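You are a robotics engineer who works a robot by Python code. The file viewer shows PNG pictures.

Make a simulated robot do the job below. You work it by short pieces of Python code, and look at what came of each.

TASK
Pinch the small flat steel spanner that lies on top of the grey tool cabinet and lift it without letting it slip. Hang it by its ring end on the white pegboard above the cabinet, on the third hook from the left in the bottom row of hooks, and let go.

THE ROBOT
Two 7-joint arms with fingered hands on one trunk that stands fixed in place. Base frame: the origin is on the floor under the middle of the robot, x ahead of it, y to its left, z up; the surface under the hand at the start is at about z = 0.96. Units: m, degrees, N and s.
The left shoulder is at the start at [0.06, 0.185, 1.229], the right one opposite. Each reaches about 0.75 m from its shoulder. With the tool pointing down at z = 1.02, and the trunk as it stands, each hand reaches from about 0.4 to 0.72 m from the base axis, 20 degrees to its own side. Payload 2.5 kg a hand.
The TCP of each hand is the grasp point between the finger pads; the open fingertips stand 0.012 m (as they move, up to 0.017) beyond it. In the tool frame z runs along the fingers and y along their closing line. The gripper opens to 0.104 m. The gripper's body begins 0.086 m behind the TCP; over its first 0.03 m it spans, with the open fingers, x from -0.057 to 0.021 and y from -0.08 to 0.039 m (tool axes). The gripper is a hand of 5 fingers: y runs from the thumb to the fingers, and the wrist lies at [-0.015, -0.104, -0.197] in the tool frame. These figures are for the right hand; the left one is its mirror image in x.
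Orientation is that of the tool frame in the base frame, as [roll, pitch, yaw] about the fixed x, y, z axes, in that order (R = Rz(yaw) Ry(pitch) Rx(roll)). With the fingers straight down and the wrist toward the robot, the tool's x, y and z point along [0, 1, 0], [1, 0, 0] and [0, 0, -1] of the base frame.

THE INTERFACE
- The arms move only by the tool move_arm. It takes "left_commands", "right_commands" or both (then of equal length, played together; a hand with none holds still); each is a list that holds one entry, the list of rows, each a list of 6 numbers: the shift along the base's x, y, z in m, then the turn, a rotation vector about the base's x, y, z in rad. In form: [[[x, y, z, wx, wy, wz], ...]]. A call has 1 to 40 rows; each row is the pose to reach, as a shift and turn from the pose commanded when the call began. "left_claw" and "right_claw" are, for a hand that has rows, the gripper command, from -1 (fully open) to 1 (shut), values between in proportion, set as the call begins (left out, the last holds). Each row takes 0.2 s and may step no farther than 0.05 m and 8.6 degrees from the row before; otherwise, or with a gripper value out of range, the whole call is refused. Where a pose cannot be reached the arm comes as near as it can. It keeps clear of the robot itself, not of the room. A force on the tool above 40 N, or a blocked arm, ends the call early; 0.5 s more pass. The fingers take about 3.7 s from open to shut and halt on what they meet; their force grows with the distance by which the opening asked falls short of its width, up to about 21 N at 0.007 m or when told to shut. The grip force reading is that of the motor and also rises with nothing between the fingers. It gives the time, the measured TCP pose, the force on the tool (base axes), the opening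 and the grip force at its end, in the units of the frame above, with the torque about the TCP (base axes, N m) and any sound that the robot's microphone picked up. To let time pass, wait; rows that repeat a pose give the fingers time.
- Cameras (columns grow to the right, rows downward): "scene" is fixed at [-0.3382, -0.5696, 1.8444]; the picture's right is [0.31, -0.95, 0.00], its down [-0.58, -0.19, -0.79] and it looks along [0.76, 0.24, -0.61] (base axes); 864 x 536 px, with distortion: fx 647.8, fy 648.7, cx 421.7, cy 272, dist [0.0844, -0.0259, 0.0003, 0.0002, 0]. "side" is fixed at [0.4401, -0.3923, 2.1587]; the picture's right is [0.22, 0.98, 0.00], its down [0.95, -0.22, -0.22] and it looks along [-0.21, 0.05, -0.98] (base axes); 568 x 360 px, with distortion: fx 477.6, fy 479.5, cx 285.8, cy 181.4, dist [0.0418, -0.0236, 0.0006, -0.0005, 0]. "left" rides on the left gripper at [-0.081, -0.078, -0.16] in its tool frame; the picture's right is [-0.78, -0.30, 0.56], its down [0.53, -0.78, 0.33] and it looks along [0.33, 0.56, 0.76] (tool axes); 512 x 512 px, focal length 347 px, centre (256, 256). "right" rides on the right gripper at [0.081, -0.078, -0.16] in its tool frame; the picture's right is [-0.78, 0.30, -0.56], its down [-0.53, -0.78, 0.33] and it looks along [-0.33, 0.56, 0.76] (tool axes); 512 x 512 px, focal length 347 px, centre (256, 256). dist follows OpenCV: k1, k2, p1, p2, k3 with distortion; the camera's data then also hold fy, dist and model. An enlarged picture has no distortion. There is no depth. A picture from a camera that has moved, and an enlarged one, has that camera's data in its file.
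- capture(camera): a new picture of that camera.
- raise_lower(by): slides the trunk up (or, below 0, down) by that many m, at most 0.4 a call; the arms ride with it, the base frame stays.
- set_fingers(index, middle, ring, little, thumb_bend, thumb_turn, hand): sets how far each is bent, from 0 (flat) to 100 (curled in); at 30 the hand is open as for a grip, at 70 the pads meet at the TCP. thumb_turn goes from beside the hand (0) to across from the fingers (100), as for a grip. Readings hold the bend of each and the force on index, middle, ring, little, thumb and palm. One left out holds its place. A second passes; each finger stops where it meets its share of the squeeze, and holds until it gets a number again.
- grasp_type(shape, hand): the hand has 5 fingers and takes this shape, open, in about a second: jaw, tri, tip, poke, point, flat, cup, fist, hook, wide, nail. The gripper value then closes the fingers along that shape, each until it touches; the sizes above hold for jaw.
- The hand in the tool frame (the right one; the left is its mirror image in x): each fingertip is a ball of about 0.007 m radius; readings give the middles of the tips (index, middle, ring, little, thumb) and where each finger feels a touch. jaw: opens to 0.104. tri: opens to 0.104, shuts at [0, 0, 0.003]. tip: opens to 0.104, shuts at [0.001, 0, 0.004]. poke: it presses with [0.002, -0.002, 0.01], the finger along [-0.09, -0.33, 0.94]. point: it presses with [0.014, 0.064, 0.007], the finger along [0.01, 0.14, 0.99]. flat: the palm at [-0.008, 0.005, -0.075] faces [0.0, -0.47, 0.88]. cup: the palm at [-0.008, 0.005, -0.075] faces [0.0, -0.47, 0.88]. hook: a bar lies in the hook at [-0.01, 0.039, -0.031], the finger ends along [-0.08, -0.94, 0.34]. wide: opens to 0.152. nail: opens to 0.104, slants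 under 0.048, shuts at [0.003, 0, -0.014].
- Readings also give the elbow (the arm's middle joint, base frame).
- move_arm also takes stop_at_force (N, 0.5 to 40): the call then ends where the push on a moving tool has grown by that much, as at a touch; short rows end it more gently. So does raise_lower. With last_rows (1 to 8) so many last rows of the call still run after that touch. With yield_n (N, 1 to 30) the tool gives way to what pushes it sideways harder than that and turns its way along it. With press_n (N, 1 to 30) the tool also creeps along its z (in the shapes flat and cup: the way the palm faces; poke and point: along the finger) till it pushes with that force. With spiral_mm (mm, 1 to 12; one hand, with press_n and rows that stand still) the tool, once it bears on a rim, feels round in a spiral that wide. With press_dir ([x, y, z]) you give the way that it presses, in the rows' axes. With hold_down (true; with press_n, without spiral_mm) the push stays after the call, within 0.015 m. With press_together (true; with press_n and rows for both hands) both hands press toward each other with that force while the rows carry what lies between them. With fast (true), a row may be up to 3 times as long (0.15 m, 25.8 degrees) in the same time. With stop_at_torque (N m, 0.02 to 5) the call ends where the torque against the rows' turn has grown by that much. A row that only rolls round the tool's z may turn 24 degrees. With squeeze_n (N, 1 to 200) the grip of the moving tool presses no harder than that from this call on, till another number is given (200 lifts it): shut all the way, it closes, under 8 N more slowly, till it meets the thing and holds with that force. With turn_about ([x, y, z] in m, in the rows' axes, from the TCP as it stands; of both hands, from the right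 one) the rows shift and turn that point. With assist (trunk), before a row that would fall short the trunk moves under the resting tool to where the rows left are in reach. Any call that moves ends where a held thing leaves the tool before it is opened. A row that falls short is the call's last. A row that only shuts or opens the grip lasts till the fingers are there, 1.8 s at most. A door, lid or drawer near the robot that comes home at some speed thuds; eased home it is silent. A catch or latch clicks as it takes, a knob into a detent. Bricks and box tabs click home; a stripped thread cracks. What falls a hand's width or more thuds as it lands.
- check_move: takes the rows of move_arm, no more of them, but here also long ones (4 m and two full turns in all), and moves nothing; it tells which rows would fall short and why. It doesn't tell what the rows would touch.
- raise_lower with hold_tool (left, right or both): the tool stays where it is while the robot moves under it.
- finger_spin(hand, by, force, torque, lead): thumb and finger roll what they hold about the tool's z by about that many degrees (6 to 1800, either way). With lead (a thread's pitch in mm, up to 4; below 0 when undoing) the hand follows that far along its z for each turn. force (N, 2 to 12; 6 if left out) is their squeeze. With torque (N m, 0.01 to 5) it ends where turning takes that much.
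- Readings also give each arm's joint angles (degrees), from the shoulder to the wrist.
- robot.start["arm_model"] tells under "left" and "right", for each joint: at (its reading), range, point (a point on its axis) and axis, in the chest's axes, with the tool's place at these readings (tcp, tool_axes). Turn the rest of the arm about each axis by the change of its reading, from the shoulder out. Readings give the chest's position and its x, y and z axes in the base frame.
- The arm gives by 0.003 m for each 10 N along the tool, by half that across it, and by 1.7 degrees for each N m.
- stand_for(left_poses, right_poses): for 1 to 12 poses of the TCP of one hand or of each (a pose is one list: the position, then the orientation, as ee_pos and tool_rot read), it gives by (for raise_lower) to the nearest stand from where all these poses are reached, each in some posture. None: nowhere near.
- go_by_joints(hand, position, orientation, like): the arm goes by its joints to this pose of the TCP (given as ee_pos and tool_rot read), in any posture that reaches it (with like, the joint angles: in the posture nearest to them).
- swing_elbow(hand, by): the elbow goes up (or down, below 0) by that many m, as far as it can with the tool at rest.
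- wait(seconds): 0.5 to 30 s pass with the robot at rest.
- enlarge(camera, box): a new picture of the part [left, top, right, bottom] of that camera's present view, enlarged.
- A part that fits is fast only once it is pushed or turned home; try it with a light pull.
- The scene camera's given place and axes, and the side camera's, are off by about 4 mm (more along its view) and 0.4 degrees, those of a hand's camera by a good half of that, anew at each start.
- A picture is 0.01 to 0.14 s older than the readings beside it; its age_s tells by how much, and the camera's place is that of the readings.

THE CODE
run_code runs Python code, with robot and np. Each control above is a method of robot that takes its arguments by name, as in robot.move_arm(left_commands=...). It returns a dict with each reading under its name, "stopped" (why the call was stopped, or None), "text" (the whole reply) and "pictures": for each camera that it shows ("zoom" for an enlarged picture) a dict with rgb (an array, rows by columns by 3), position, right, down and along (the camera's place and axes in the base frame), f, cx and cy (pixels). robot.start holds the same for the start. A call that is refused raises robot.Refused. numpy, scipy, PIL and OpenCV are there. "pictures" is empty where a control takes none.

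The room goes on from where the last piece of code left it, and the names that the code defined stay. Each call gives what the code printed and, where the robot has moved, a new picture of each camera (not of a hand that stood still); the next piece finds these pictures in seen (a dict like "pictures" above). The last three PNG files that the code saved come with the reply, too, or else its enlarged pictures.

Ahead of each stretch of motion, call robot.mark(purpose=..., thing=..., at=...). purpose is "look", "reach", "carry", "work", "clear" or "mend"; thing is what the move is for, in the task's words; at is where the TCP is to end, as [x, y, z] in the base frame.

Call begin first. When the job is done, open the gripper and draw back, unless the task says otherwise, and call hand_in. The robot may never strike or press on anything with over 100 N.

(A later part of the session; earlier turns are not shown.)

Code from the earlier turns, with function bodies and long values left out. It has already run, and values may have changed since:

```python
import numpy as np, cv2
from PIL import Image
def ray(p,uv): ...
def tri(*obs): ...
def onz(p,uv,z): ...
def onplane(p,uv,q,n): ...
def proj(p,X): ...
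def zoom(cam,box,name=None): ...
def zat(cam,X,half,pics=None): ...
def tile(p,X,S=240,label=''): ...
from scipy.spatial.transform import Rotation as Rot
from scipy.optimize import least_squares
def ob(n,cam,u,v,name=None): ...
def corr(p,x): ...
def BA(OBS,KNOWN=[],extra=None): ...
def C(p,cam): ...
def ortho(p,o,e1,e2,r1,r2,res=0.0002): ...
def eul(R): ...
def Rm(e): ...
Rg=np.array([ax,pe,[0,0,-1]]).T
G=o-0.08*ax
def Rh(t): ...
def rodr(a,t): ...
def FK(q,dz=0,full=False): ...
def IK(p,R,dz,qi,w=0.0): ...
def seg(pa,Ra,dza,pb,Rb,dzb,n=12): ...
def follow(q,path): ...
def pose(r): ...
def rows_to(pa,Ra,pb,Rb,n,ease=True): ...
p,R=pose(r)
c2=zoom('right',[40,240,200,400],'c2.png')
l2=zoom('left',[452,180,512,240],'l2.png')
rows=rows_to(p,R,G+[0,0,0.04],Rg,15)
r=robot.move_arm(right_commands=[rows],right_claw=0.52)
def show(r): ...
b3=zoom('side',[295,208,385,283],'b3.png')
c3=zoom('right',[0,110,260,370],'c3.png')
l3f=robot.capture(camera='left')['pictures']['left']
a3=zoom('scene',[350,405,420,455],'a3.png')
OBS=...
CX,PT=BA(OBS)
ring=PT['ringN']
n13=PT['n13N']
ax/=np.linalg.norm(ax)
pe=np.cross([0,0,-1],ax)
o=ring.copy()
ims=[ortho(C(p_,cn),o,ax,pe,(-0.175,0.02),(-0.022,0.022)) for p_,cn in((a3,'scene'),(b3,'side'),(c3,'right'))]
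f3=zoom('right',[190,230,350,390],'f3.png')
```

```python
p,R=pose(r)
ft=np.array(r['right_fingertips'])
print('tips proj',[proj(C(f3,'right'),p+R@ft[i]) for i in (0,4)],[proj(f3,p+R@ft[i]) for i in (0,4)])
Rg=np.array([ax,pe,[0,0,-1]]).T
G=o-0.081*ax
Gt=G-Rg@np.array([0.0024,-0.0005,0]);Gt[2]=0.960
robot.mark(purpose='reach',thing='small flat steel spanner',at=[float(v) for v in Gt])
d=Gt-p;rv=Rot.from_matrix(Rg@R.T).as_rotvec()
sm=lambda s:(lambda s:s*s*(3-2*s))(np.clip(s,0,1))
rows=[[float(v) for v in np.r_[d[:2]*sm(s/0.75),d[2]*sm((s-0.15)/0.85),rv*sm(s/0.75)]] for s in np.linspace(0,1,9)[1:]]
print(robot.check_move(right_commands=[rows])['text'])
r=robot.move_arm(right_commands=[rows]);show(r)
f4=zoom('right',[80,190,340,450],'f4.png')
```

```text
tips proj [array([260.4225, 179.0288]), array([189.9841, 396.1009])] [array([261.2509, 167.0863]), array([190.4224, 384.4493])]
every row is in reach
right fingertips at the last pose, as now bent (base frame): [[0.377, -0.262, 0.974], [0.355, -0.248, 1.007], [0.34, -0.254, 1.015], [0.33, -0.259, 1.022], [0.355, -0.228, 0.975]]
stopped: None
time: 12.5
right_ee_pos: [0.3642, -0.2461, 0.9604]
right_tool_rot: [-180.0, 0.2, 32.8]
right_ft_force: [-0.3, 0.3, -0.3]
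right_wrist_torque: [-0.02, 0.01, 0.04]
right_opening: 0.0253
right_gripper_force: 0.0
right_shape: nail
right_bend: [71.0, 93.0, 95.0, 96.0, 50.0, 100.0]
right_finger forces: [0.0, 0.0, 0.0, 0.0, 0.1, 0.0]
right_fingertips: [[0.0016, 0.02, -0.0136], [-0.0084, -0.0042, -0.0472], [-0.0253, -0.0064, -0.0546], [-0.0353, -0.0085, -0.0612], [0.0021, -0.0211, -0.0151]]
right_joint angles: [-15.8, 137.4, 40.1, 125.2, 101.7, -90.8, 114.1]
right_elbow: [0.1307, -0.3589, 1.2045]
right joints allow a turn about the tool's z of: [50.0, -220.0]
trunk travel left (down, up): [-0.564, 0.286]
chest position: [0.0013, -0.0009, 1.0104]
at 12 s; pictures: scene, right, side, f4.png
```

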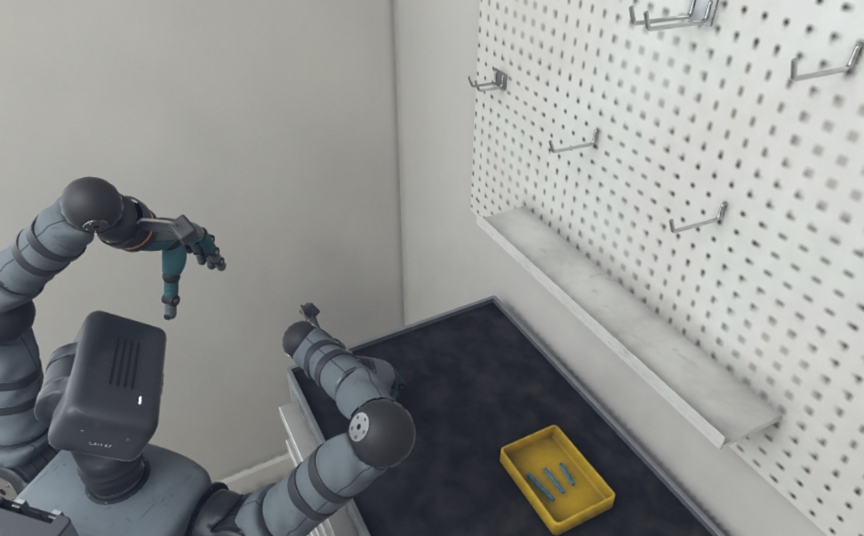

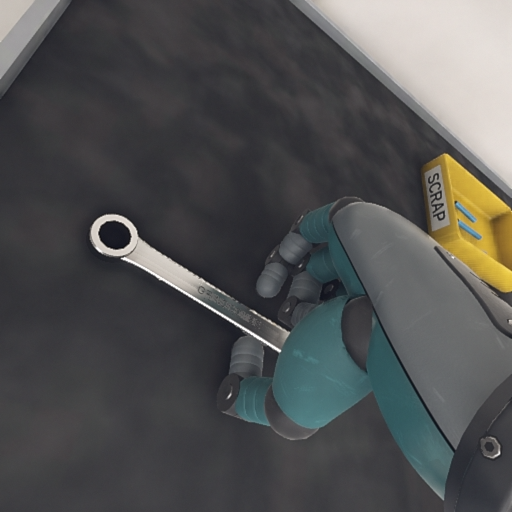

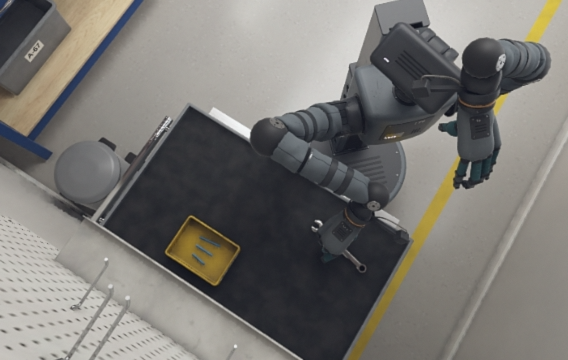

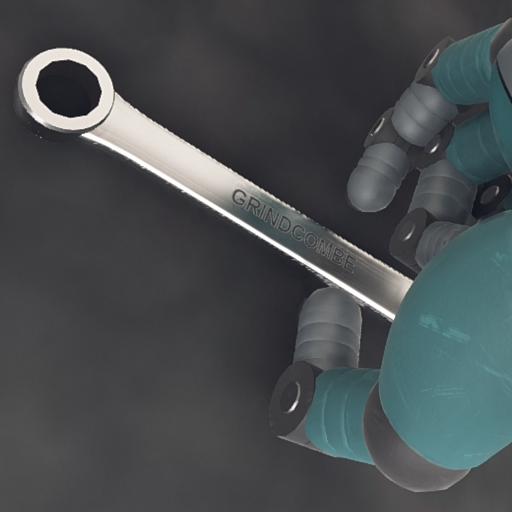

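```python
OBS+=[('ringN','right',f4,(67.5,88.5)),('txN','right',f4,(298,234))]
CX,PT=BA(OBS)
p,R=pose(r)
for n in ('ringN','txN','n13N'): print(n,R.T@(PT[n]-p))
```

```text
cost 32.38239160688029 max 2.936645989311065
scene [ 0.0001  0.0007  0.0015  0.0015 -0.0084  0.0021]
side [ 0.0034 -0.0008  0.0024  0.0012 -0.0032 -0.0004]
right [-0.0008 -0.002  -0.0012  0.0017  0.0041 -0.0055]
left [ 0.0011 -0.0008  0.     -0.0006  0.0004  0.001 ]
B [ 0.3459 -0.646   1.4227] [0.0013 0.0011 0.0015]
R [ 0.394  -0.6947  1.4195] [0.0014 0.0012 0.0015]
T [ 0.3398 -0.6401  1.4404] [0.0012 0.0011 0.0015]
bh [ 0.7927 -0.3038  1.1331] [0.0027 0.0012 0.0024]
boardc [ 0.7966 -0.3006  1.1206] [0.0028 0.0012 0.0024]
cab_far [ 0.7086 -0.3796  0.9591] [0.0022 0.0011 0.0026]
cab_near [ 0.3962 -0.0676  0.9655] [0.001  0.0011 0.0027]
cft [ 0.7103 -0.3795  0.9691] [0.0022 0.0011 0.0026]
estop [0.1605 0.0449 0.2101] [0.0015 0.0022 0.0134]
h1b [ 0.6911 -0.3241  1.4371] [0.0026 0.0011 0.0016]
hook1 [ 0.7068 -0.3084  1.437 ] [0.0028 0.0011 0.0016]
hook2 [ 0.5016 -0.4785  1.4392] [0.0013 0.001  0.0014]
j1 [ 0.2279 -0.3071  0.9668] [0.0007 0.0008 0.002 ]
j2 [ 0.2389 -0.3168  0.9661] [0.0007 0.0008 0.002 ]
n13 [ 0.2648 -0.2856  0.9661] [0.0008 0.0008 0.002 ]
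n13N [ 0.3345 -0.265   0.9653] [0.0009 0.0009 0.0019]
ring [ 0.3645 -0.2207  0.9695] [0.0008 0.0009 0.0019]
ringN [ 0.4345 -0.1995  0.9658] [0.0009 0.0008 0.0016]
txN [ 0.3768 -0.2373  0.9645] [0.0008 0.0008 0.0015]
u1 [ 0.3966 -0.5686  1.6426] [0.0014 0.0012 0.0015]
u2 [ 0.4121 -0.5531  1.6423] [0.0014 0.0012 0.0015]
ringN [ 0.0843 -0.0011 -0.0057]
txN [ 0.0154 -0.0006 -0.0042]
n13N [-0.0352 -0.0002 -0.0048]
at 12 s; pictures: none, as the robot has not moved
```

```python
robot.mark(purpose='reach',thing='small flat steel spanner',at=[float(p[0]),float(p[1]),0.953])
r=robot.move_arm(right_commands=[[[0,0,0,0,0,0]]*5],press_n=3);show(r)
```

```text
stopped: None
time: 13.8
right_ee_pos: [0.3649, -0.2461, 0.9535]
right_tool_rot: [-180.0, 0.1, 32.8]
right_ft_force: [0.3, -0.1, 0.0]
right_mean force: [0.06, -0.02, -0.09]
right_wrist_torque: [0.02, 0.01, 0.02]
right_opening: 0.0253
right_gripper_force: 0.1
right_shape: nail
right_bend: [71.0, 93.0, 95.0, 96.0, 50.0, 100.0]
right_finger forces: [0.1, 0.0, 0.0, 0.0, 0.0, 0.2]
right_fingertips: [[0.0016, 0.02, -0.0136], [-0.0084, -0.0042, -0.0472], [-0.0253, -0.0064, -0.0546], [-0.0353, -0.0085, -0.0612], [0.0021, -0.0211, -0.0151]]
right_joint angles: [-16.4, 137.4, 39.6, 125.9, 100.9, -90.1, 115.1]
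right_elbow: [0.1343, -0.3581, 1.2046]
right joints allow a turn about the tool's z of: [60.0, -230.0]
trunk travel left (down, up): [-0.564, 0.286]
chest position: [0.0013, -0.001, 1.0104]
at 14 s; pictures: scene, right, side
```

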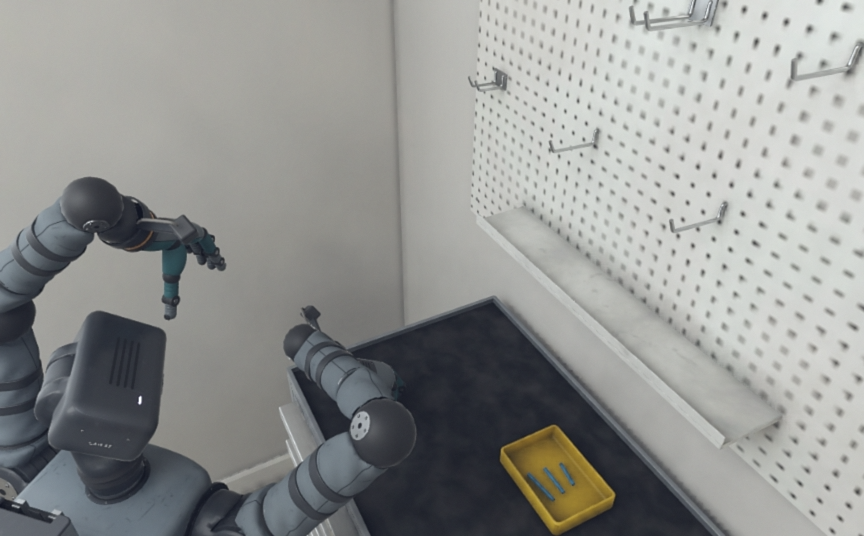

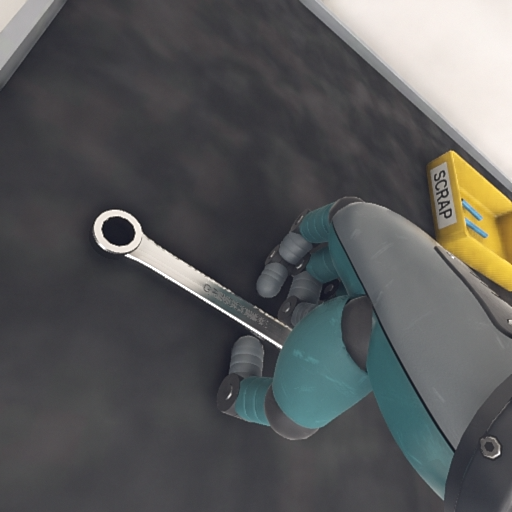

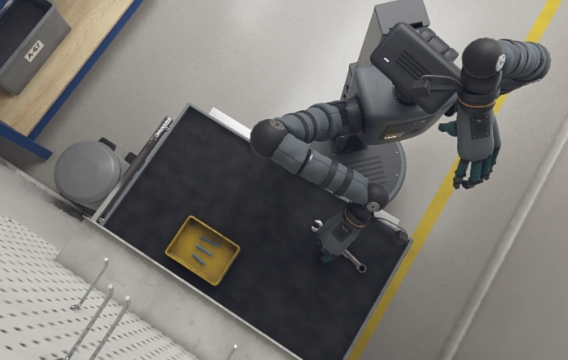

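```python
r=robot.move_arm(right_commands=[[[0,0,0,0,0,0]]*7],press_n=3);show(r)
fz=r['right_ft_force'][2];ff=r['right_finger forces']
if fz>1.8 or ff[0]+ff[4]>1.8:
    r=robot.move_arm(right_commands=[[[0,0,0,0,0,0]]*6],right_claw=1,squeeze_n=7,press_n=3);show(r)
f5=zoom('right',[80,190,340,450],'f5.png')
```

```text
stopped: None
time: 15.7
right_ee_pos: [0.3654, -0.2467, 0.954]
right_tool_rot: [179.9, -0.2, 33.3]
right_ft_force: [0.5, -1.0, 3.2]
right_mean force: [0.53, -0.47, 3.07]
right_wrist_torque: [-0.01, -0.09, -0.03]
right_opening: 0.0253
right_gripper_force: 0.2
right_shape: nail
right_bend: [71.0, 93.0, 95.0, 96.0, 50.0, 100.0]
right_finger forces: [3.5, 0.0, 0.1, 0.0, 0.1, 0.0]
right_fingertips: [[0.0016, 0.02, -0.0136], [-0.0084, -0.0042, -0.0472], [-0.0253, -0.0064, -0.0546], [-0.0353, -0.0085, -0.0612], [0.0021, -0.0211, -0.0151]]
right_touch: [[0.0061, 0.0147, -0.0064], -, -, -, -]
right_joint angles: [-16.3, 137.1, 39.4, 126.4, 100.4, -89.7, 115.1]
right_elbow: [0.1326, -0.3632, 1.2055]
right joints allow a turn about the tool's z of: [60.0, -230.0]
trunk travel left (down, up): [-0.564, 0.286]
chest position: [0.0011, -0.0008, 1.0104]
stopped: None
time: 18.1
right_ee_pos: [0.3648, -0.2475, 0.9543]
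right_tool_rot: [-179.9, 0.1, 33.4]
right_ft_force: [-0.2, -0.6, 1.9]
right_mean force: [-0.4, -0.12, 3.4]
right_wrist_torque: [0.0, 0.0, -0.01]
right_opening: 0.0078
right_gripper_force: 5.1
right_shape: nail
right_bend: [74.0, 98.0, 100.0, 100.0, 50.0, 100.0]
right_finger forces: [5.9, 0.1, 0.0, 0.0, 6.0, 0.1]
right_fingertips: [[0.0041, 0.0096, -0.013], [-0.0081, -0.0029, -0.0548], [-0.0252, -0.0062, -0.0618], [-0.0361, -0.0076, -0.0683], [0.0025, -0.0136, -0.0145]]
right_touch: [[0.0021, 0.0048, -0.0111], -, -, -, [0.0016, -0.0072, -0.0117]]
right_joint angles: [-16.2, 137.1, 39.4, 126.2, 100.7, -89.8, 114.8]
right_elbow: [0.1309, -0.3599, 1.2012]
right joints allow a turn about the tool's z of: [60.0, -230.0]
trunk travel left (down, up): [-0.564, 0.286]
chest position: [0.0011, -0.0008, 1.0104]
at 18 s; pictures: scene, right, side, f5.png
```

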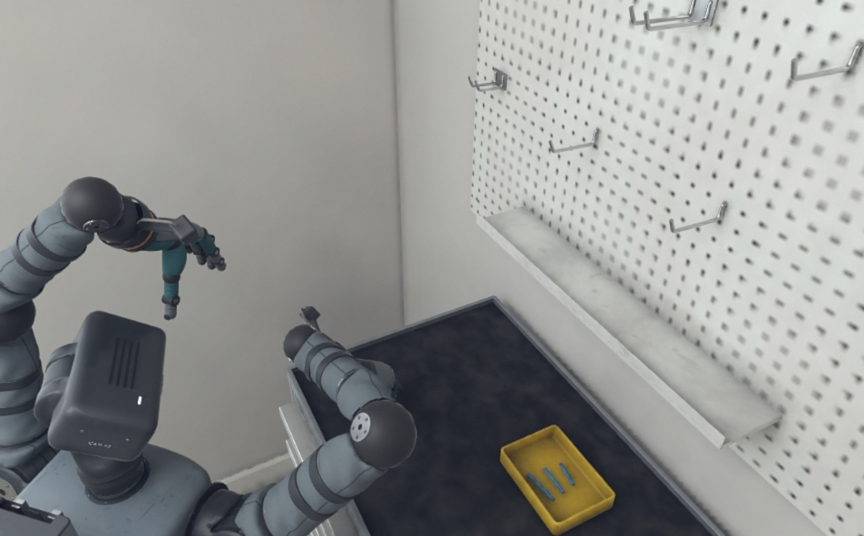

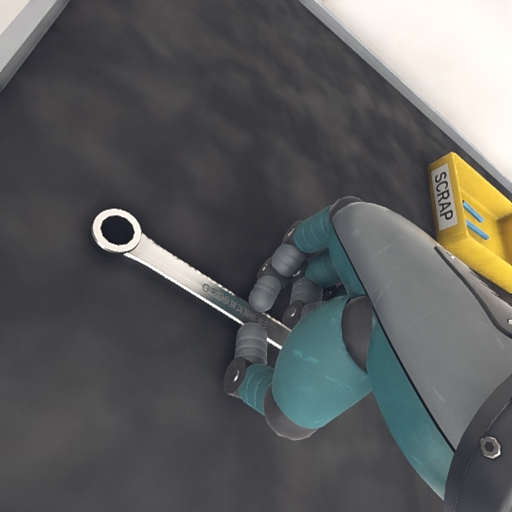

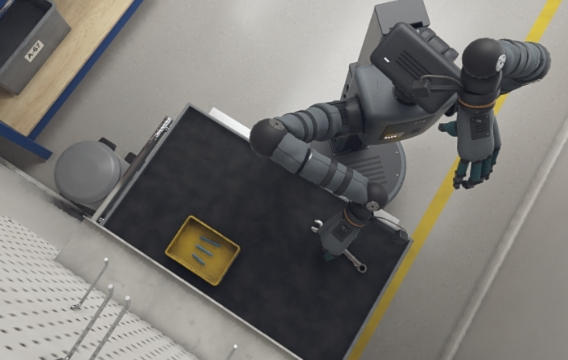

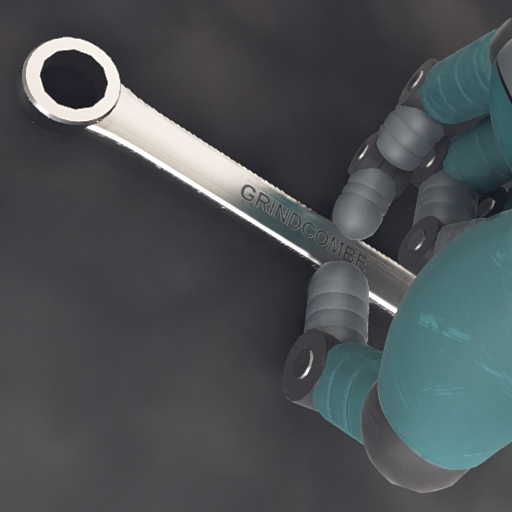

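```python
p,R=pose(r)
robot.mark(purpose='carry',thing='small flat steel spanner',at=[float(p[0]),float(p[1]),float(p[2]+0.03)])
r=robot.move_arm(right_commands=[[[0,0,h,0,0,0] for h in (0.003,0.009,0.017,0.025,0.03)]]);show(r)
f6=zoom('right',[80,190,340,450],'f6.png')
```

```text
stopped: None
time: 19.5
right_ee_pos: [0.3644, -0.2469, 0.9835]
right_tool_rot: [-179.9, 0.1, 33.4]
right_ft_force: [-0.4, -0.2, -0.9]
right_wrist_torque: [0.02, 0.0, -0.01]
right_opening: 0.0067
right_gripper_force: 4.6
right_shape: nail
right_bend: [74.0, 98.0, 100.0, 100.0, 50.0, 100.0]
right_finger forces: [5.2, 0.1, 0.0, 0.0, 6.4, 0.0]
right_fingertips: [[0.0041, 0.0096, -0.013], [-0.0086, -0.0042, -0.055], [-0.0252, -0.0062, -0.0618], [-0.0361, -0.0076, -0.0683], [0.0025, -0.0136, -0.0145]]
right_touch: [[0.003, 0.0045, -0.0108], -, -, -, [0.0029, -0.0082, -0.0091]]
right_joint angles: [-13.3, 137.9, 41.1, 122.2, 104.2, -92.8, 110.2]
right_elbow: [0.1247, -0.3563, 1.2098]
right joints allow a turn about the tool's z of: [40.0, -210.0]
trunk travel left (down, up): [-0.564, 0.286]
chest position: [0.0013, -0.001, 1.0104]
at 20 s; pictures: scene, right, side, f6.png
```

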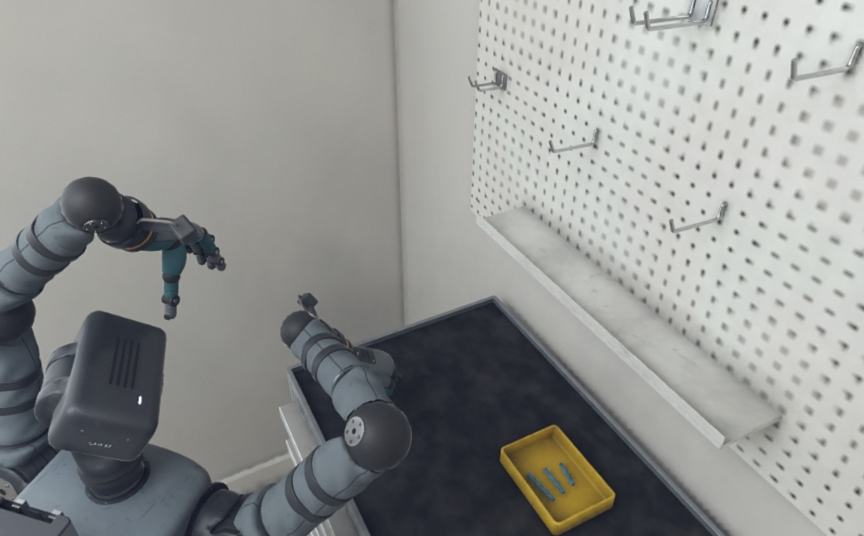

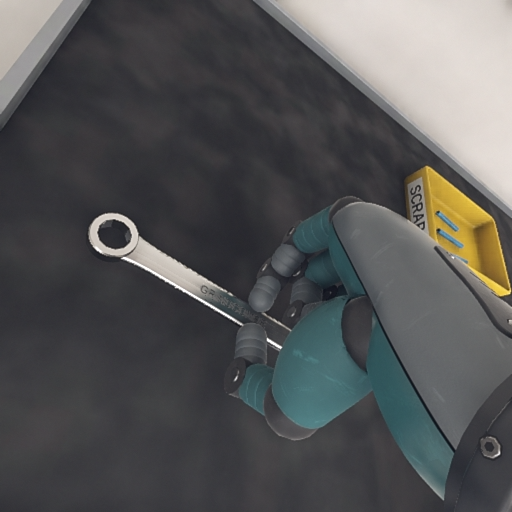

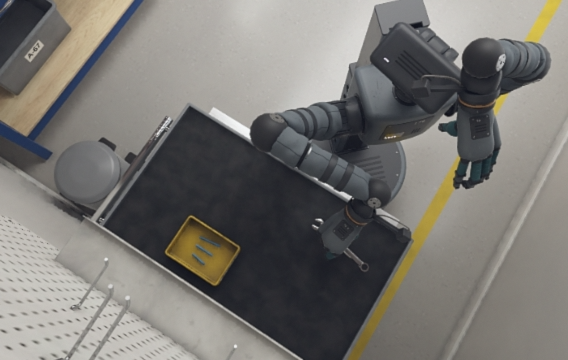

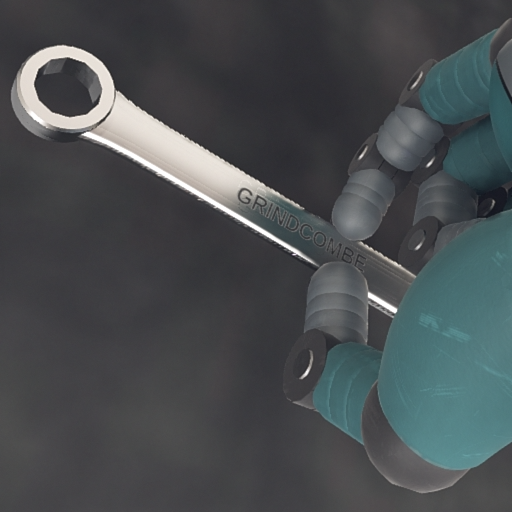

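```python
g1=zoom('right',[80,200,150,270],'g1.png')
r=robot.wait(seconds=1.0);show(r)
g2=zoom('right',[80,200,150,270],'g2.png')
def gray(p): return cv2.cvtColor(p['rgb'],cv2.COLOR_RGB2GRAY).astype(np.float32)
print(cv2.phaseCorrelate(gray(g1),gray(g2)),g1['f'])
g3=zoom('right',[215,275,305,365],'g3.png')
s3=zoom('side',[295,208,385,283],'s3.png')
```

```text
stopped: None
time: 20.5
right_ee_pos: [0.3643, -0.2471, 0.9835]
right_tool_rot: [-179.9, 0.1, 33.4]
right_ft_force: [-0.7, 0.0, -0.3]
right_mean force: [-0.22, 0.04, -0.7]
right_wrist_torque: [0.02, 0.0, -0.01]
right_opening: 0.0067
right_gripper_force: 5.1
right_shape: nail
right_bend: [74.0, 98.0, 100.0, 100.0, 50.0, 100.0]
right_finger forces: [5.2, 0.0, 0.0, 0.0, 6.3, 0.0]
right_fingertips: [[0.0041, 0.0096, -0.013], [-0.0086, -0.0042, -0.055], [-0.0252, -0.0062, -0.0618], [-0.0361, -0.0076, -0.0683], [0.0025, -0.0136, -0.0145]]
right_touch: [[0.0017, 0.0052, -0.0101], -, -, -, [0.0033, -0.008, -0.009]]
right_joint angles: [-13.3, 137.9, 41.1, 122.2, 104.2, -92.8, 110.2]
right_elbow: [0.1247, -0.3563, 1.2098]
trunk travel left (down, up): [-0.564, 0.286]
chest position: [0.0013, -0.001, 1.0104]
((-0.1976134699301042, 0.28616194258256655), 0.9940807614475489) 2535.2
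at 21 s; pictures: scene, side, g2.png, g3.png, s3.png
```

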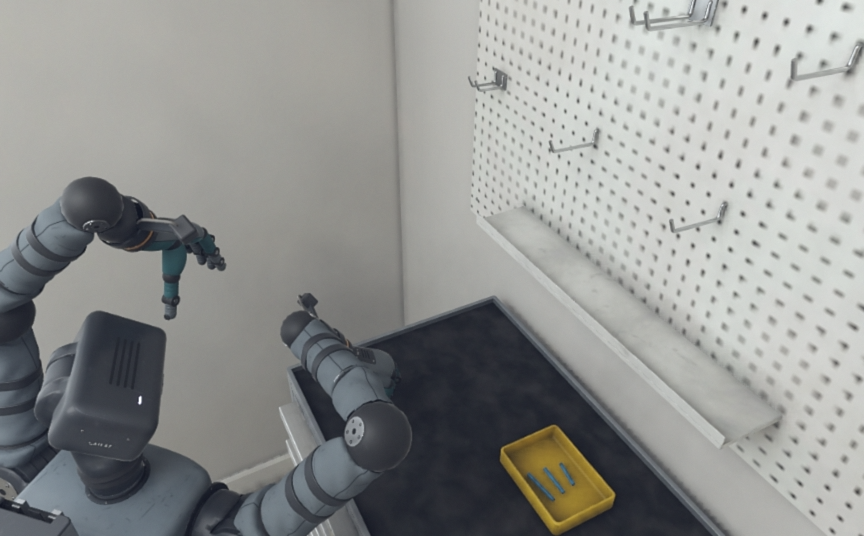

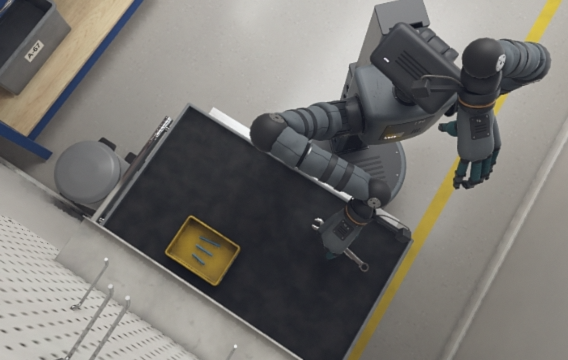

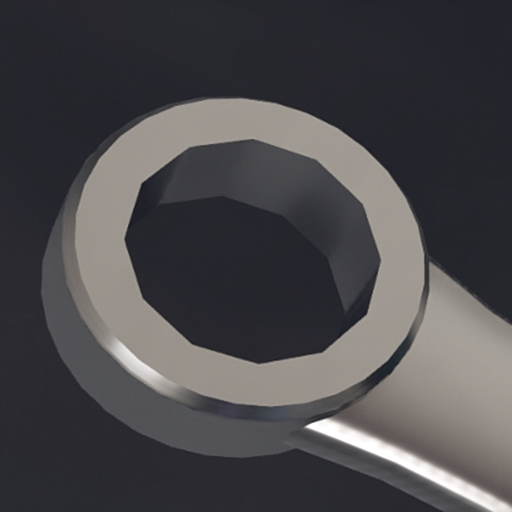

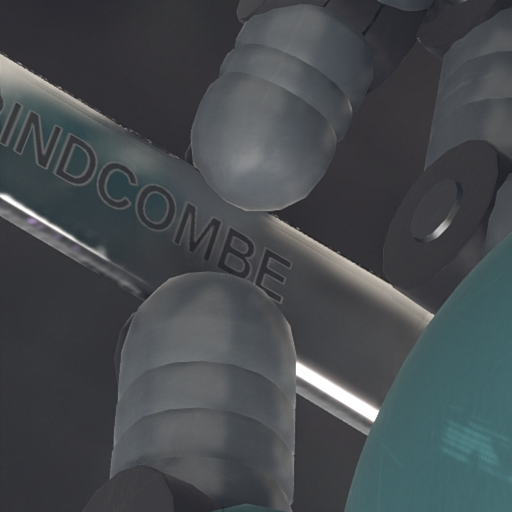

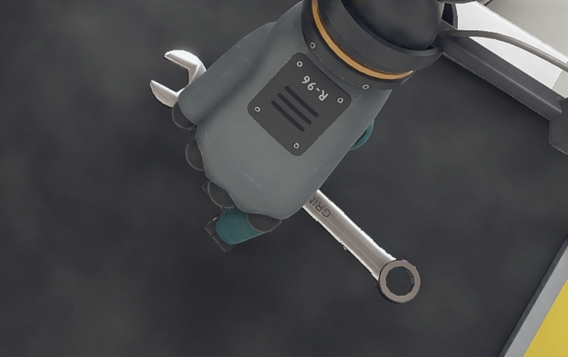

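```python
p,R=pose(r)
V=np.array([(252,139),(316,159),(362,204),(381,260),(369,317),(322,353),(258,363),(192,344),(143,297),(125,239),(141,183),(189,148)],float)
VB={0:(222,196),1:(283,215),2:(328,258),3:(345,313),11:(160,205)}
def fitring(pic,V,VB,p,R,others=[],rad=None):
    pc=C(pic,'right')
    def model(x):
        Rr=R@Rot.from_rotvec(x[3:6]).as_matrix();c_=p+R@x[:3]
        an=np.radians(60+30*np.arange(12))
        return c_,Rr,c_+x[6]*(np.outer(np.cos(an),Rr[:,0])+np.outer(np.sin(an),Rr[:,1]))
    def f(x):
        c_,Rr,X=model(x);e=[proj(pc,X[i])-V[i] for i in range(12) if np.isfinite(V[i][0])]+[proj(pc,X[i]+x[7]*Rr[:,2])-VB[i] for i in VB]
        e+=[(proj(pp,c_)-uv) for pp,uv in others]
        e.append([(x[7]-0.008)*100,0 if rad is None else (x[6]-rad)*1e6])
        return np.ravel(e)
    s=least_squares(f,[0.084,0,-0.012,0,0,0,0.007,0.008],x_scale=[.001]*3+[.02]*3+[.001]*2)
    print(s.x,'rms',np.sqrt(np.mean(s.fun**2)),'axis in tool',Rot.from_rotvec(s.x[3:6]).as_matrix()[:,2])
    return s.x
xr=fitring(g2,V,VB,p,R,[(C(s3,'side'),(400.5,280.5))])
print(R.T@(tri((C(s3,'side'),(400.5,280.5)),(C(g2,'right'),V.mean(0)))[0]-p))
fitring(g2,V,VB,p,R,rad=0.007)
q=np.array(r['right_joint angles'])
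Tt,Bb=PT['T'],PT['B'];nb=PT['R']-PT['B'];nb[2]=0;nb/=np.linalg.norm(nb)
rc=np.array([0.084,-0.002,-0.007])
for d2 in (0.03,0,-0.03,-0.06):
  W=[(p+[0,0,d2+0.22],R,d2),(Tt-0.012*nb+[0,0,0.02]-Rh(52)@rc,Rh(52),d2),(Bb-Rh(32)@rc,Rh(32),d2),(Bb+0.03*nb-Rh(3)@rc,Rh(3),d2),(Bb-0.08*nb-Rh(3)@rc,Rh(3),d2)]
  qq=q.copy();print(d2)
  for A_,B_ in zip(W[:-1],W[1:]):
    qq,e=follow(qq,seg(*A_,*B_));print('   ',qq.round(),round(e,4),FK(qq,B_[2],True)[2][3].round(3),B_[0])
```

```text
[ 0.0838 -0.0033 -0.0114 -0.0044 -0.0199 -0.0206  0.0074  0.0087] rms 0.799515772010176 axis in tool [-0.0198  0.0046  0.9998]
[ 0.0839 -0.0033 -0.0113]
[ 0.0837 -0.0077 -0.0202 -0.0044 -0.0199 -0.0206  0.007   0.0082] rms 0.8205567969007793 axis in tool [-0.0198  0.0046  0.9998]
0.03
    [  12.  125.   13.   80.   68. -111.  123.] 0.0 [ 0.047 -0.403  1.42 ] [ 0.2864 -0.589   1.4032]
    [  31.  110.   -7.  102.   45. -103.  143.] 0.0 [ 0.031 -0.44   1.346] [ 0.3174 -0.62    1.3478]
    [ 37. 101. -30.  99.  13. -86. 172.] 0.0 [ 0.049 -0.452  1.304] [ 0.3674 -0.6706  1.3385]
    [  71.  113.  -57.  128.   16. -101.  172.] 0.0 [-0.02  -0.441  1.299] [ 0.2901 -0.5924  1.3385]
0
    [   7.  130.   16.   72.   70. -110.  118.] 0.0 [ 0.056 -0.389  1.408] [ 0.2864 -0.589   1.4032]
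    [  24.  113.    1.   97.   48. -103.  141.] 0.0 [ 0.035 -0.433  1.336] [ 0.3174 -0.62    1.3478]
    [ 29. 102. -17.  97.  15. -86. 168.] 0.0 [ 0.052 -0.45   1.284] [ 0.3674 -0.6706  1.3385]
    [  58.  116.  -43.  126.   23. -100.  172.] 0.0 [-0.022 -0.435  1.297] [ 0.2901 -0.5924  1.3385]
-0.03
    [   3.  135.   18.   62.   72. -109.  113.] 0.0 [ 0.069 -0.372  1.395] [ 0.2864 -0.589   1.4032]
    [  18.  118.    7.   91.   52. -101.  138.] 0.0 [ 0.038 -0.423  1.328] [ 0.3174 -0.62    1.3478]
    [ 20. 105.  -6.  94.  19. -85. 164.] 0.0 [ 0.056 -0.447  1.268] [ 0.3674 -0.6706  1.3385]
    [ 49. 120. -31. 123.  29. -97. 172.] 0.0 [-0.023 -0.424  1.295] [ 0.2901 -0.5924  1.3385]
-0.06
    [  -2.  140.   20.   50.   74. -107.  106.] 0.0 [ 0.088 -0.354  1.38 ] [ 0.2864 -0.589   1.4032]
    [ 14. 123.  11.  85.  56. -99. 135.] 0.0 [ 0.043 -0.411  1.319] [ 0.3174 -0.62    1.3478]
    [ 14. 109.   1.  90.  24. -84. 163.] 0.0 [ 0.058 -0.44   1.262] [ 0.3674 -0.6706  1.3385]
    [ 47. 118. -23. 119.  31. -98. 165.] 0.0 [-0.016 -0.427  1.265] [ 0.2901 -0.5924  1.3385]
at 21 s; pictures: none, as the robot has not moved
```

```python
rc=xr[:3]+Rot.from_rotvec(xr[3:6]).as_matrix()[:,2]*xr[7]/2
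td=(Tt-Bb)/np.linalg.norm(Tt-Bb);print(td,np.degrees(np.arcsin(td[2])),np.linalg.norm(Tt-Bb))
Rp=Rh(54);Pp=Tt+0.022*td-Rp@rc
robot.mark(purpose='carry',thing='spanner to the third hook from the left in the bottom row',at=[float(v) for v in Pp])
r=robot.raise_lower(by=0.19);show(r)
p,R=pose(r)
rv=Rot.from_matrix(Rp@R.T).as_rotvec();print(np.degrees(np.linalg.norm(rv)))
def carry(s):
    a0=p+R@rc;a3_=Tt+0.022*td;a1=a0+(a3_-a0)*0.25+[0,0,0.05];a2=a3_-0.09*nb+[0,0,0.005]
    ringp=(1-s)**3*a0+3*s*(1-s)**2*a1+3*s*s*(1-s)*a2+s**3*a3_
    Rs=Rot.from_rotvec(rv*s).as_matrix()@R
    return ringp-Rs@rc,Rs
def row(pa,Ra,pb,Rb): return [float(v) for v in np.r_[pb-pa,Rot.from_matrix(Rb@Ra.T).as_rotvec()]]
path=[carry(sm(s)) for s in np.linspace(0,1,25)[1:]]
rows=[row(p,R,*x) for x in path]
for pp,RR in path[::2]+path[-1:]:
    cam=pp+RR@[0.081,-0.078,-0.16]
    print(pp,'ring-hook3',round(np.linalg.norm(pp+RR@rc-Tt),3),'ring-hook2',round(np.linalg.norm(pp+RR@rc-PT['hook2']),3),'cam-upper',round(min(np.linalg.norm(cam-PT[k]+[0,0,0.015]) for k in('u1','u2')),3))
more=[row(p,R,X-Rh(t_)@rc,Rh(t_)) for X,t_ in((Tt,54),(Bb,32),(Bb+0.012*nb,10),(Bb+0.03*nb,2),(Bb-0.07*nb,2))]
print(robot.check_move(right_commands=[rows+more])['text'])
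```

```text
[-0.3141  0.2997  0.9008] 64.26808932982166 0.019635624749385468
stopped: None
time: 23.4
right_ee_pos: [0.3639, -0.247, 1.1724]
right_tool_rot: [-179.9, 0.1, 33.4]
right_ft_force: [-0.1, -0.1, -0.3]
right_wrist_torque: [0.01, -0.02, 0.02]
right_opening: 0.006
right_gripper_force: 6.7
right_shape: nail
right_bend: [76.0, 100.0, 100.0, 100.0, 50.0, 100.0]
right_finger forces: [5.8, 0.0, 0.0, 0.0, 5.6, 0.0]
right_fingertips: [[0.0031, 0.0088, -0.0153], [-0.0085, -0.002, -0.0571], [-0.0251, -0.0044, -0.0637], [-0.0373, -0.0054, -0.0687], [0.0016, -0.0141, -0.0142]]
right_touch: [[0.0023, 0.0017, -0.0123], -, -, -, [0.0005, -0.0081, -0.0075]]
right_joint angles: [-13.5, 137.6, 41.2, 122.2, 104.0, -92.9, 110.2]
right_elbow: [0.1234, -0.3534, 1.3972]
trunk travel left (down, up): [-0.754, 0.096]
chest position: [0.0017, -0.0001, 1.2001]
85.38688033841255
[ 0.3632 -0.2482  1.174 ] ring-hook3 0.519 ring-hook2 0.386 cam-upper 0.508
[ 0.3577 -0.2579  1.1863] ring-hook3 0.5 ring-hook2 0.368 cam-upper 0.493
[ 0.346  -0.2784  1.2092] ring-hook3 0.463 ring-hook2 0.333 cam-upper 0.462
[ 0.328  -0.3108  1.2408] ring-hook3 0.408 ring-hook2 0.285 cam-upper 0.416
[ 0.3054 -0.3542  1.278 ] ring-hook3 0.337 ring-hook2 0.231 cam-upper 0.36
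[ 0.282  -0.405   1.3165] ring-hook3 0.259 ring-hook2 0.187 cam-upper 0.299
[ 0.2629 -0.4576  1.3516] ring-hook3 0.183 ring-hook2 0.171 cam-upper 0.243
[ 0.2524 -0.5054  1.3792] ring-hook3 0.119 ring-hook2 0.185 cam-upper 0.197
[ 0.2526 -0.5435  1.3969] ring-hook3 0.072 ring-hook2 0.207 cam-upper 0.162
[ 0.2618 -0.5694  1.4051] ring-hook3 0.044 ring-hook2 0.223 cam-upper 0.134
[ 0.2748 -0.5839  1.4065] ring-hook3 0.029 ring-hook2 0.229 cam-upper 0.114
[ 0.2844 -0.5899  1.4055] ring-hook3 0.023 ring-hook2 0.23 cam-upper 0.104
[ 0.2858 -0.5906  1.4053] ring-hook3 0.022 ring-hook2 0.23 cam-upper 0.103
every row is in reach
right fingertips at the last pose, as now bent (base frame): [[0.281, -0.596, 1.344], [0.259, -0.559, 1.332], [0.256, -0.551, 1.317], [0.253, -0.547, 1.305], [0.298, -0.581, 1.342]]
at 23 s; pictures: scene, right, left, side
```

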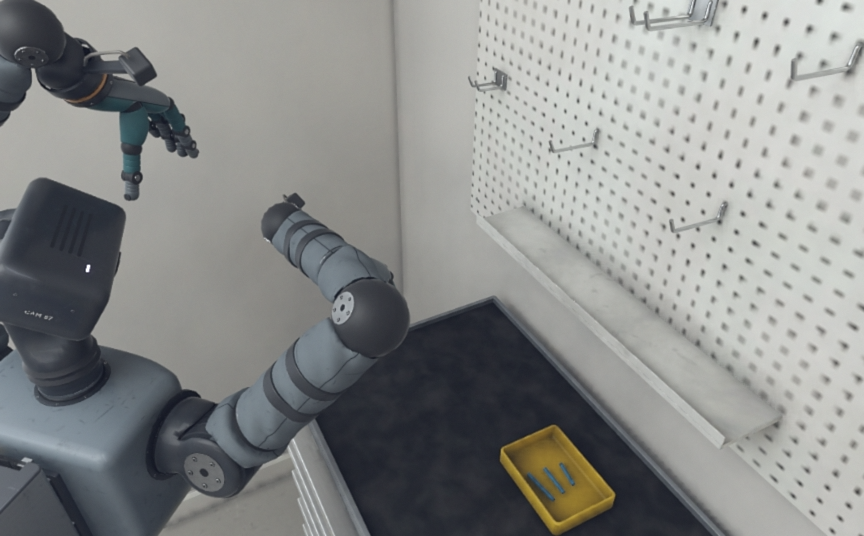

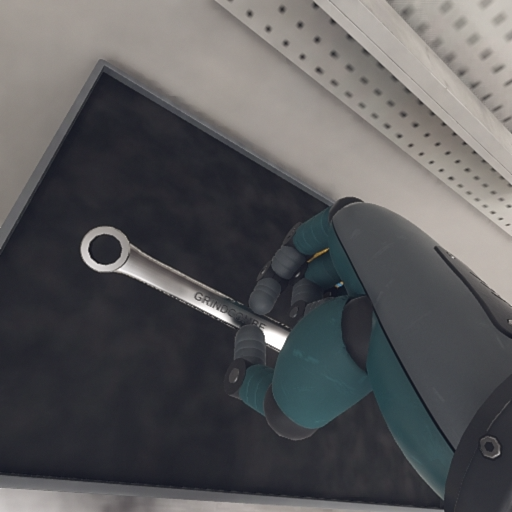

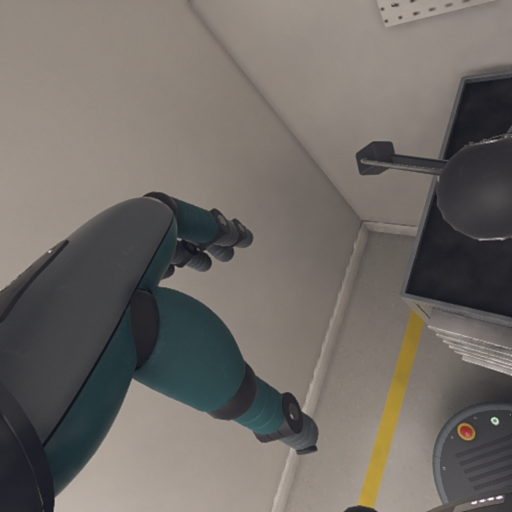

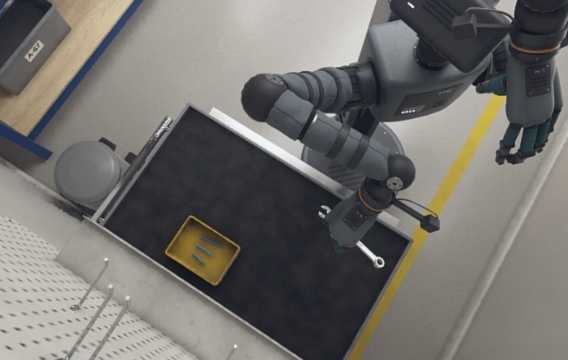

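```python
g4=zoom('right',[70,213,140,283],'g4.png')
g5=zoom('right',[215,275,305,365],'g5.png')
s4=zoom('side',[305,195,395,275],'s4.png')
```

```text
at 23 s; pictures: g4.png, g5.png, s4.png
```

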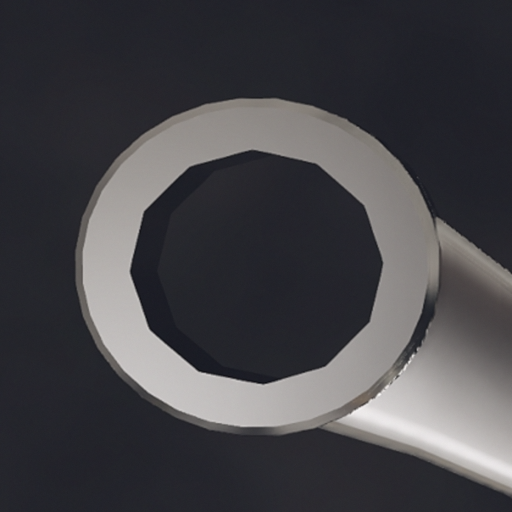

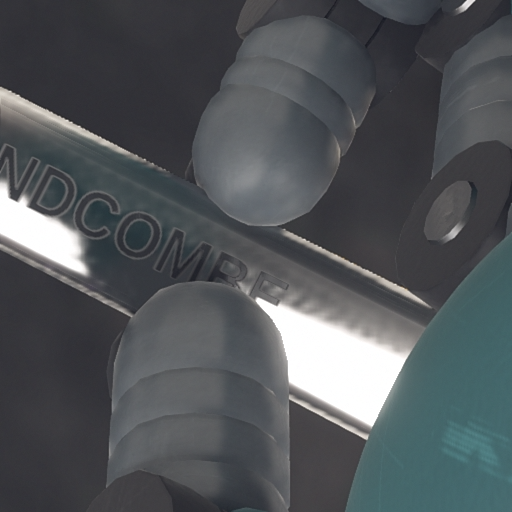

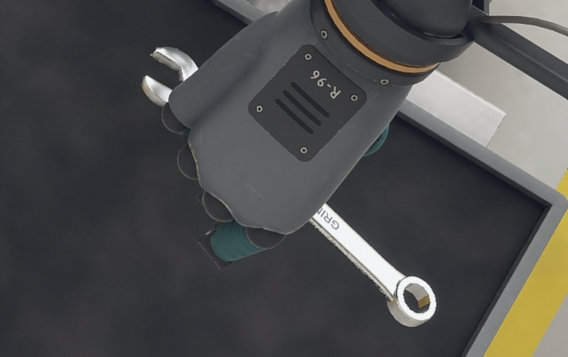

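```python
V=np.array([(252,149),(316,163),(364,205),(383,263),(370,322),(326,367),(263,384),(198,371),(149,329),(130,271),(144,212),(189,167)],float)
VB={9:(158,268),8:(175,323),10:(171,213)}
xr=fitring(g4,V,VB,p,R,[(C(s4,'side'),(416.5,298))],rad=0.0074)
import time
g6=zoom('right',[70,213,140,283],'g6.png')
print(cv2.phaseCorrelate(gray(g4),gray(g6)))
r=robot.wait(seconds=0.5);show(r)
g7=zoom('right',[70,213,140,283],'g7.png')
print(cv2.phaseCorrelate(gray(g4),gray(g7)))
```

```text
[ 0.0844 -0.0069 -0.0017 -0.4838 -0.0918 -0.0702  0.0074  0.0115] rms 0.5687395616997689 axis in tool [-0.0714  0.4672  0.8812]
((-0.017613873962034177, -0.01749877010530554), 0.9371736351167783)
stopped: None
time: 23.9
right_ee_pos: [0.365, -0.2474, 1.1734]
right_tool_rot: [-179.9, 0.1, 33.4]
right_ft_force: [1.1, -0.4, -1.2]
right_mean force: [0.11, 0.0, -0.6]
right_wrist_torque: [-0.02, -0.01, -0.01]
right_opening: 0.0059
right_gripper_force: 7.4
right_shape: nail
right_bend: [76.0, 100.0, 100.0, 100.0, 50.0, 100.0]
right_finger forces: [6.0, 0.1, 0.0, 0.0, 5.7, 0.0]
right_fingertips: [[0.0031, 0.0088, -0.0153], [-0.0091, -0.0019, -0.0578], [-0.0251, -0.0044, -0.0637], [-0.038, -0.0059, -0.0704], [0.0016, -0.0141, -0.0142]]
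right_touch: [[0.0017, 0.0029, -0.0115], -, -, -, [0.0005, -0.0087, -0.0073]]
right_joint angles: [-13.5, 137.8, 41.3, 122.2, 104.1, -92.9, 110.3]
right_elbow: [0.1265, -0.3576, 1.3987]
trunk travel left (down, up): [-0.754, 0.096]
chest position: [0.0016, 0.0001, 1.2001]
((3.6026093092020233, -6.214386054346846), 0.8218408212997019)
at 24 s; pictures: scene, side, g6.png, g7.png
```

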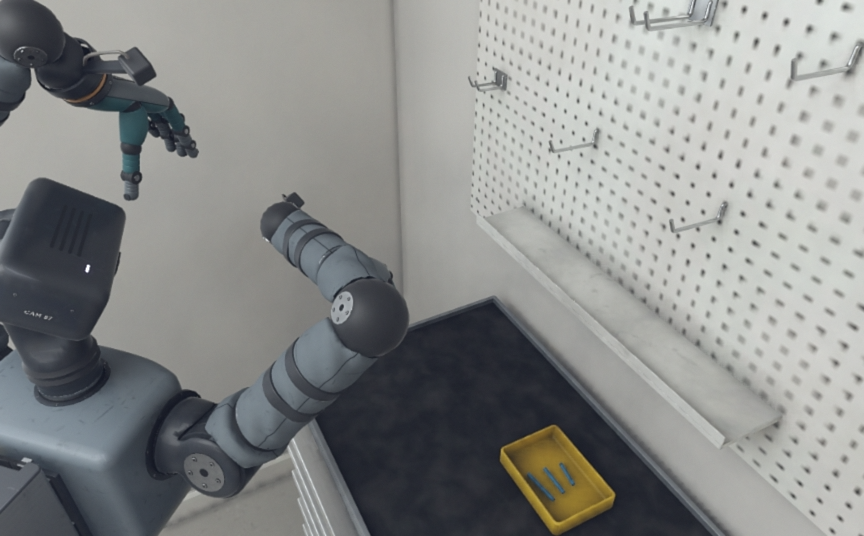

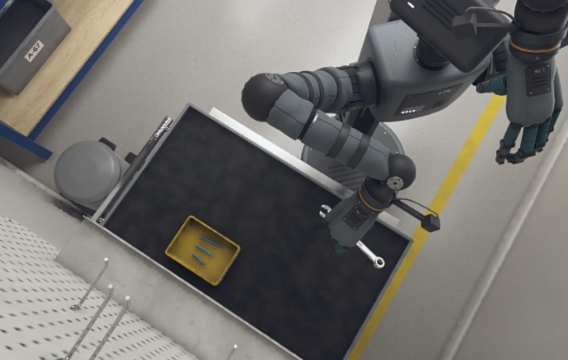

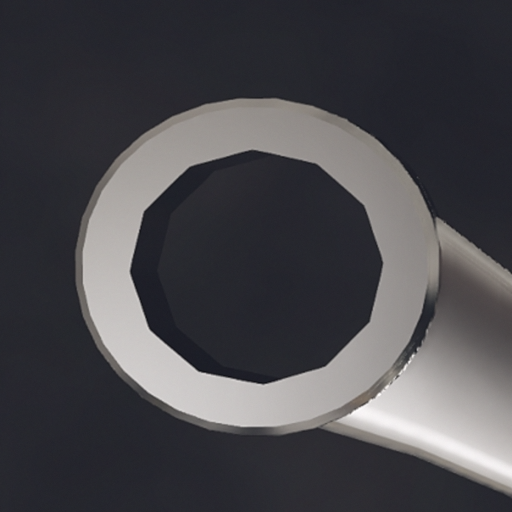

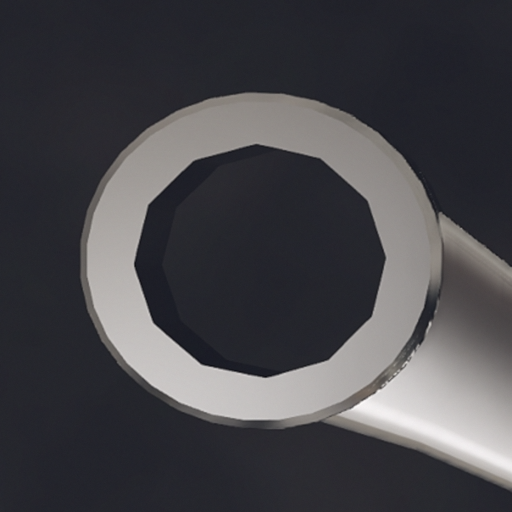

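```python
def track(pa,pb,V):
    A=cv2.cvtColor(pa['rgb'],cv2.COLOR_RGB2GRAY);Bq=cv2.cvtColor(pb['rgb'],cv2.COLOR_RGB2GRAY)
    n,st,_=cv2.calcOpticalFlowPyrLK(A,Bq,V.astype(np.float32).reshape(-1,1,2),None,winSize=(41,41),maxLevel=3)
    return n.reshape(-1,2).astype(float)
V7=track(g4,g7,V);p,R=pose(r);fitring(g7,V7,{},p,R,rad=0.0074)
last=g7
for i in range(2):
    r=robot.wait(seconds=1.0)
    g8=zoom('right',[70,213,140,283],'g8.png')
    print(r['right_opening'],r['right_finger forces'],r['right_touch'],r['right_gripper_force'],r['right_fingertips'][0],r['right_fingertips'][4],cv2.phaseCorrelate(gray(last),gray(g8)));last=g8
    p,R=pose(r);V8=track(g4,g8,V);xr=fitring(g8,V8,{},p,R,rad=0.0074)
g9=zoom('right',[215,275,305,365],'g9.png')
```

```text
[ 0.085  -0.007  -0.0008 -0.4989 -0.1345 -0.0588  0.0074  0.008 ] rms 0.48760438857177857 axis in tool [-0.1141  0.4806  0.8695]
0.0051 [5.1, 0.1, 0.0, 0.0, 5.6, 0.0] [[0.0037, 0.0039, -0.012], None, None, None, [0.0023, -0.0092, -0.0067]] 7.1 [0.0055, 0.008, -0.014] [0.0016, -0.0141, -0.0142] ((-23.247738966433246, 27.25283496203616), 0.2428417199116666)
[ 0.085  -0.0091 -0.001  -0.3594 -0.1561 -0.0692  0.0074  0.008 ] rms 0.621942697173509 axis in tool [-0.1397  0.3553  0.9243]
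0.0051 [5.2, 0.0, 0.1, 0.1, 5.7, 0.1] [[0.0038, 0.0037, -0.0121], None, None, None, [0.0026, -0.009, -0.0067]] 7.1 [0.0055, 0.008, -0.014] [0.0016, -0.0141, -0.0142] ((-0.028601583547356313, 0.05141883145429915), 0.9732614350505173)
[ 0.085  -0.0092 -0.0013 -0.3677 -0.1593 -0.0683  0.0074  0.008 ] rms 0.6605779407056575 axis in tool [-0.1426  0.363   0.9208]
at 26 s; pictures: scene, side, g8.png, g9.png
```

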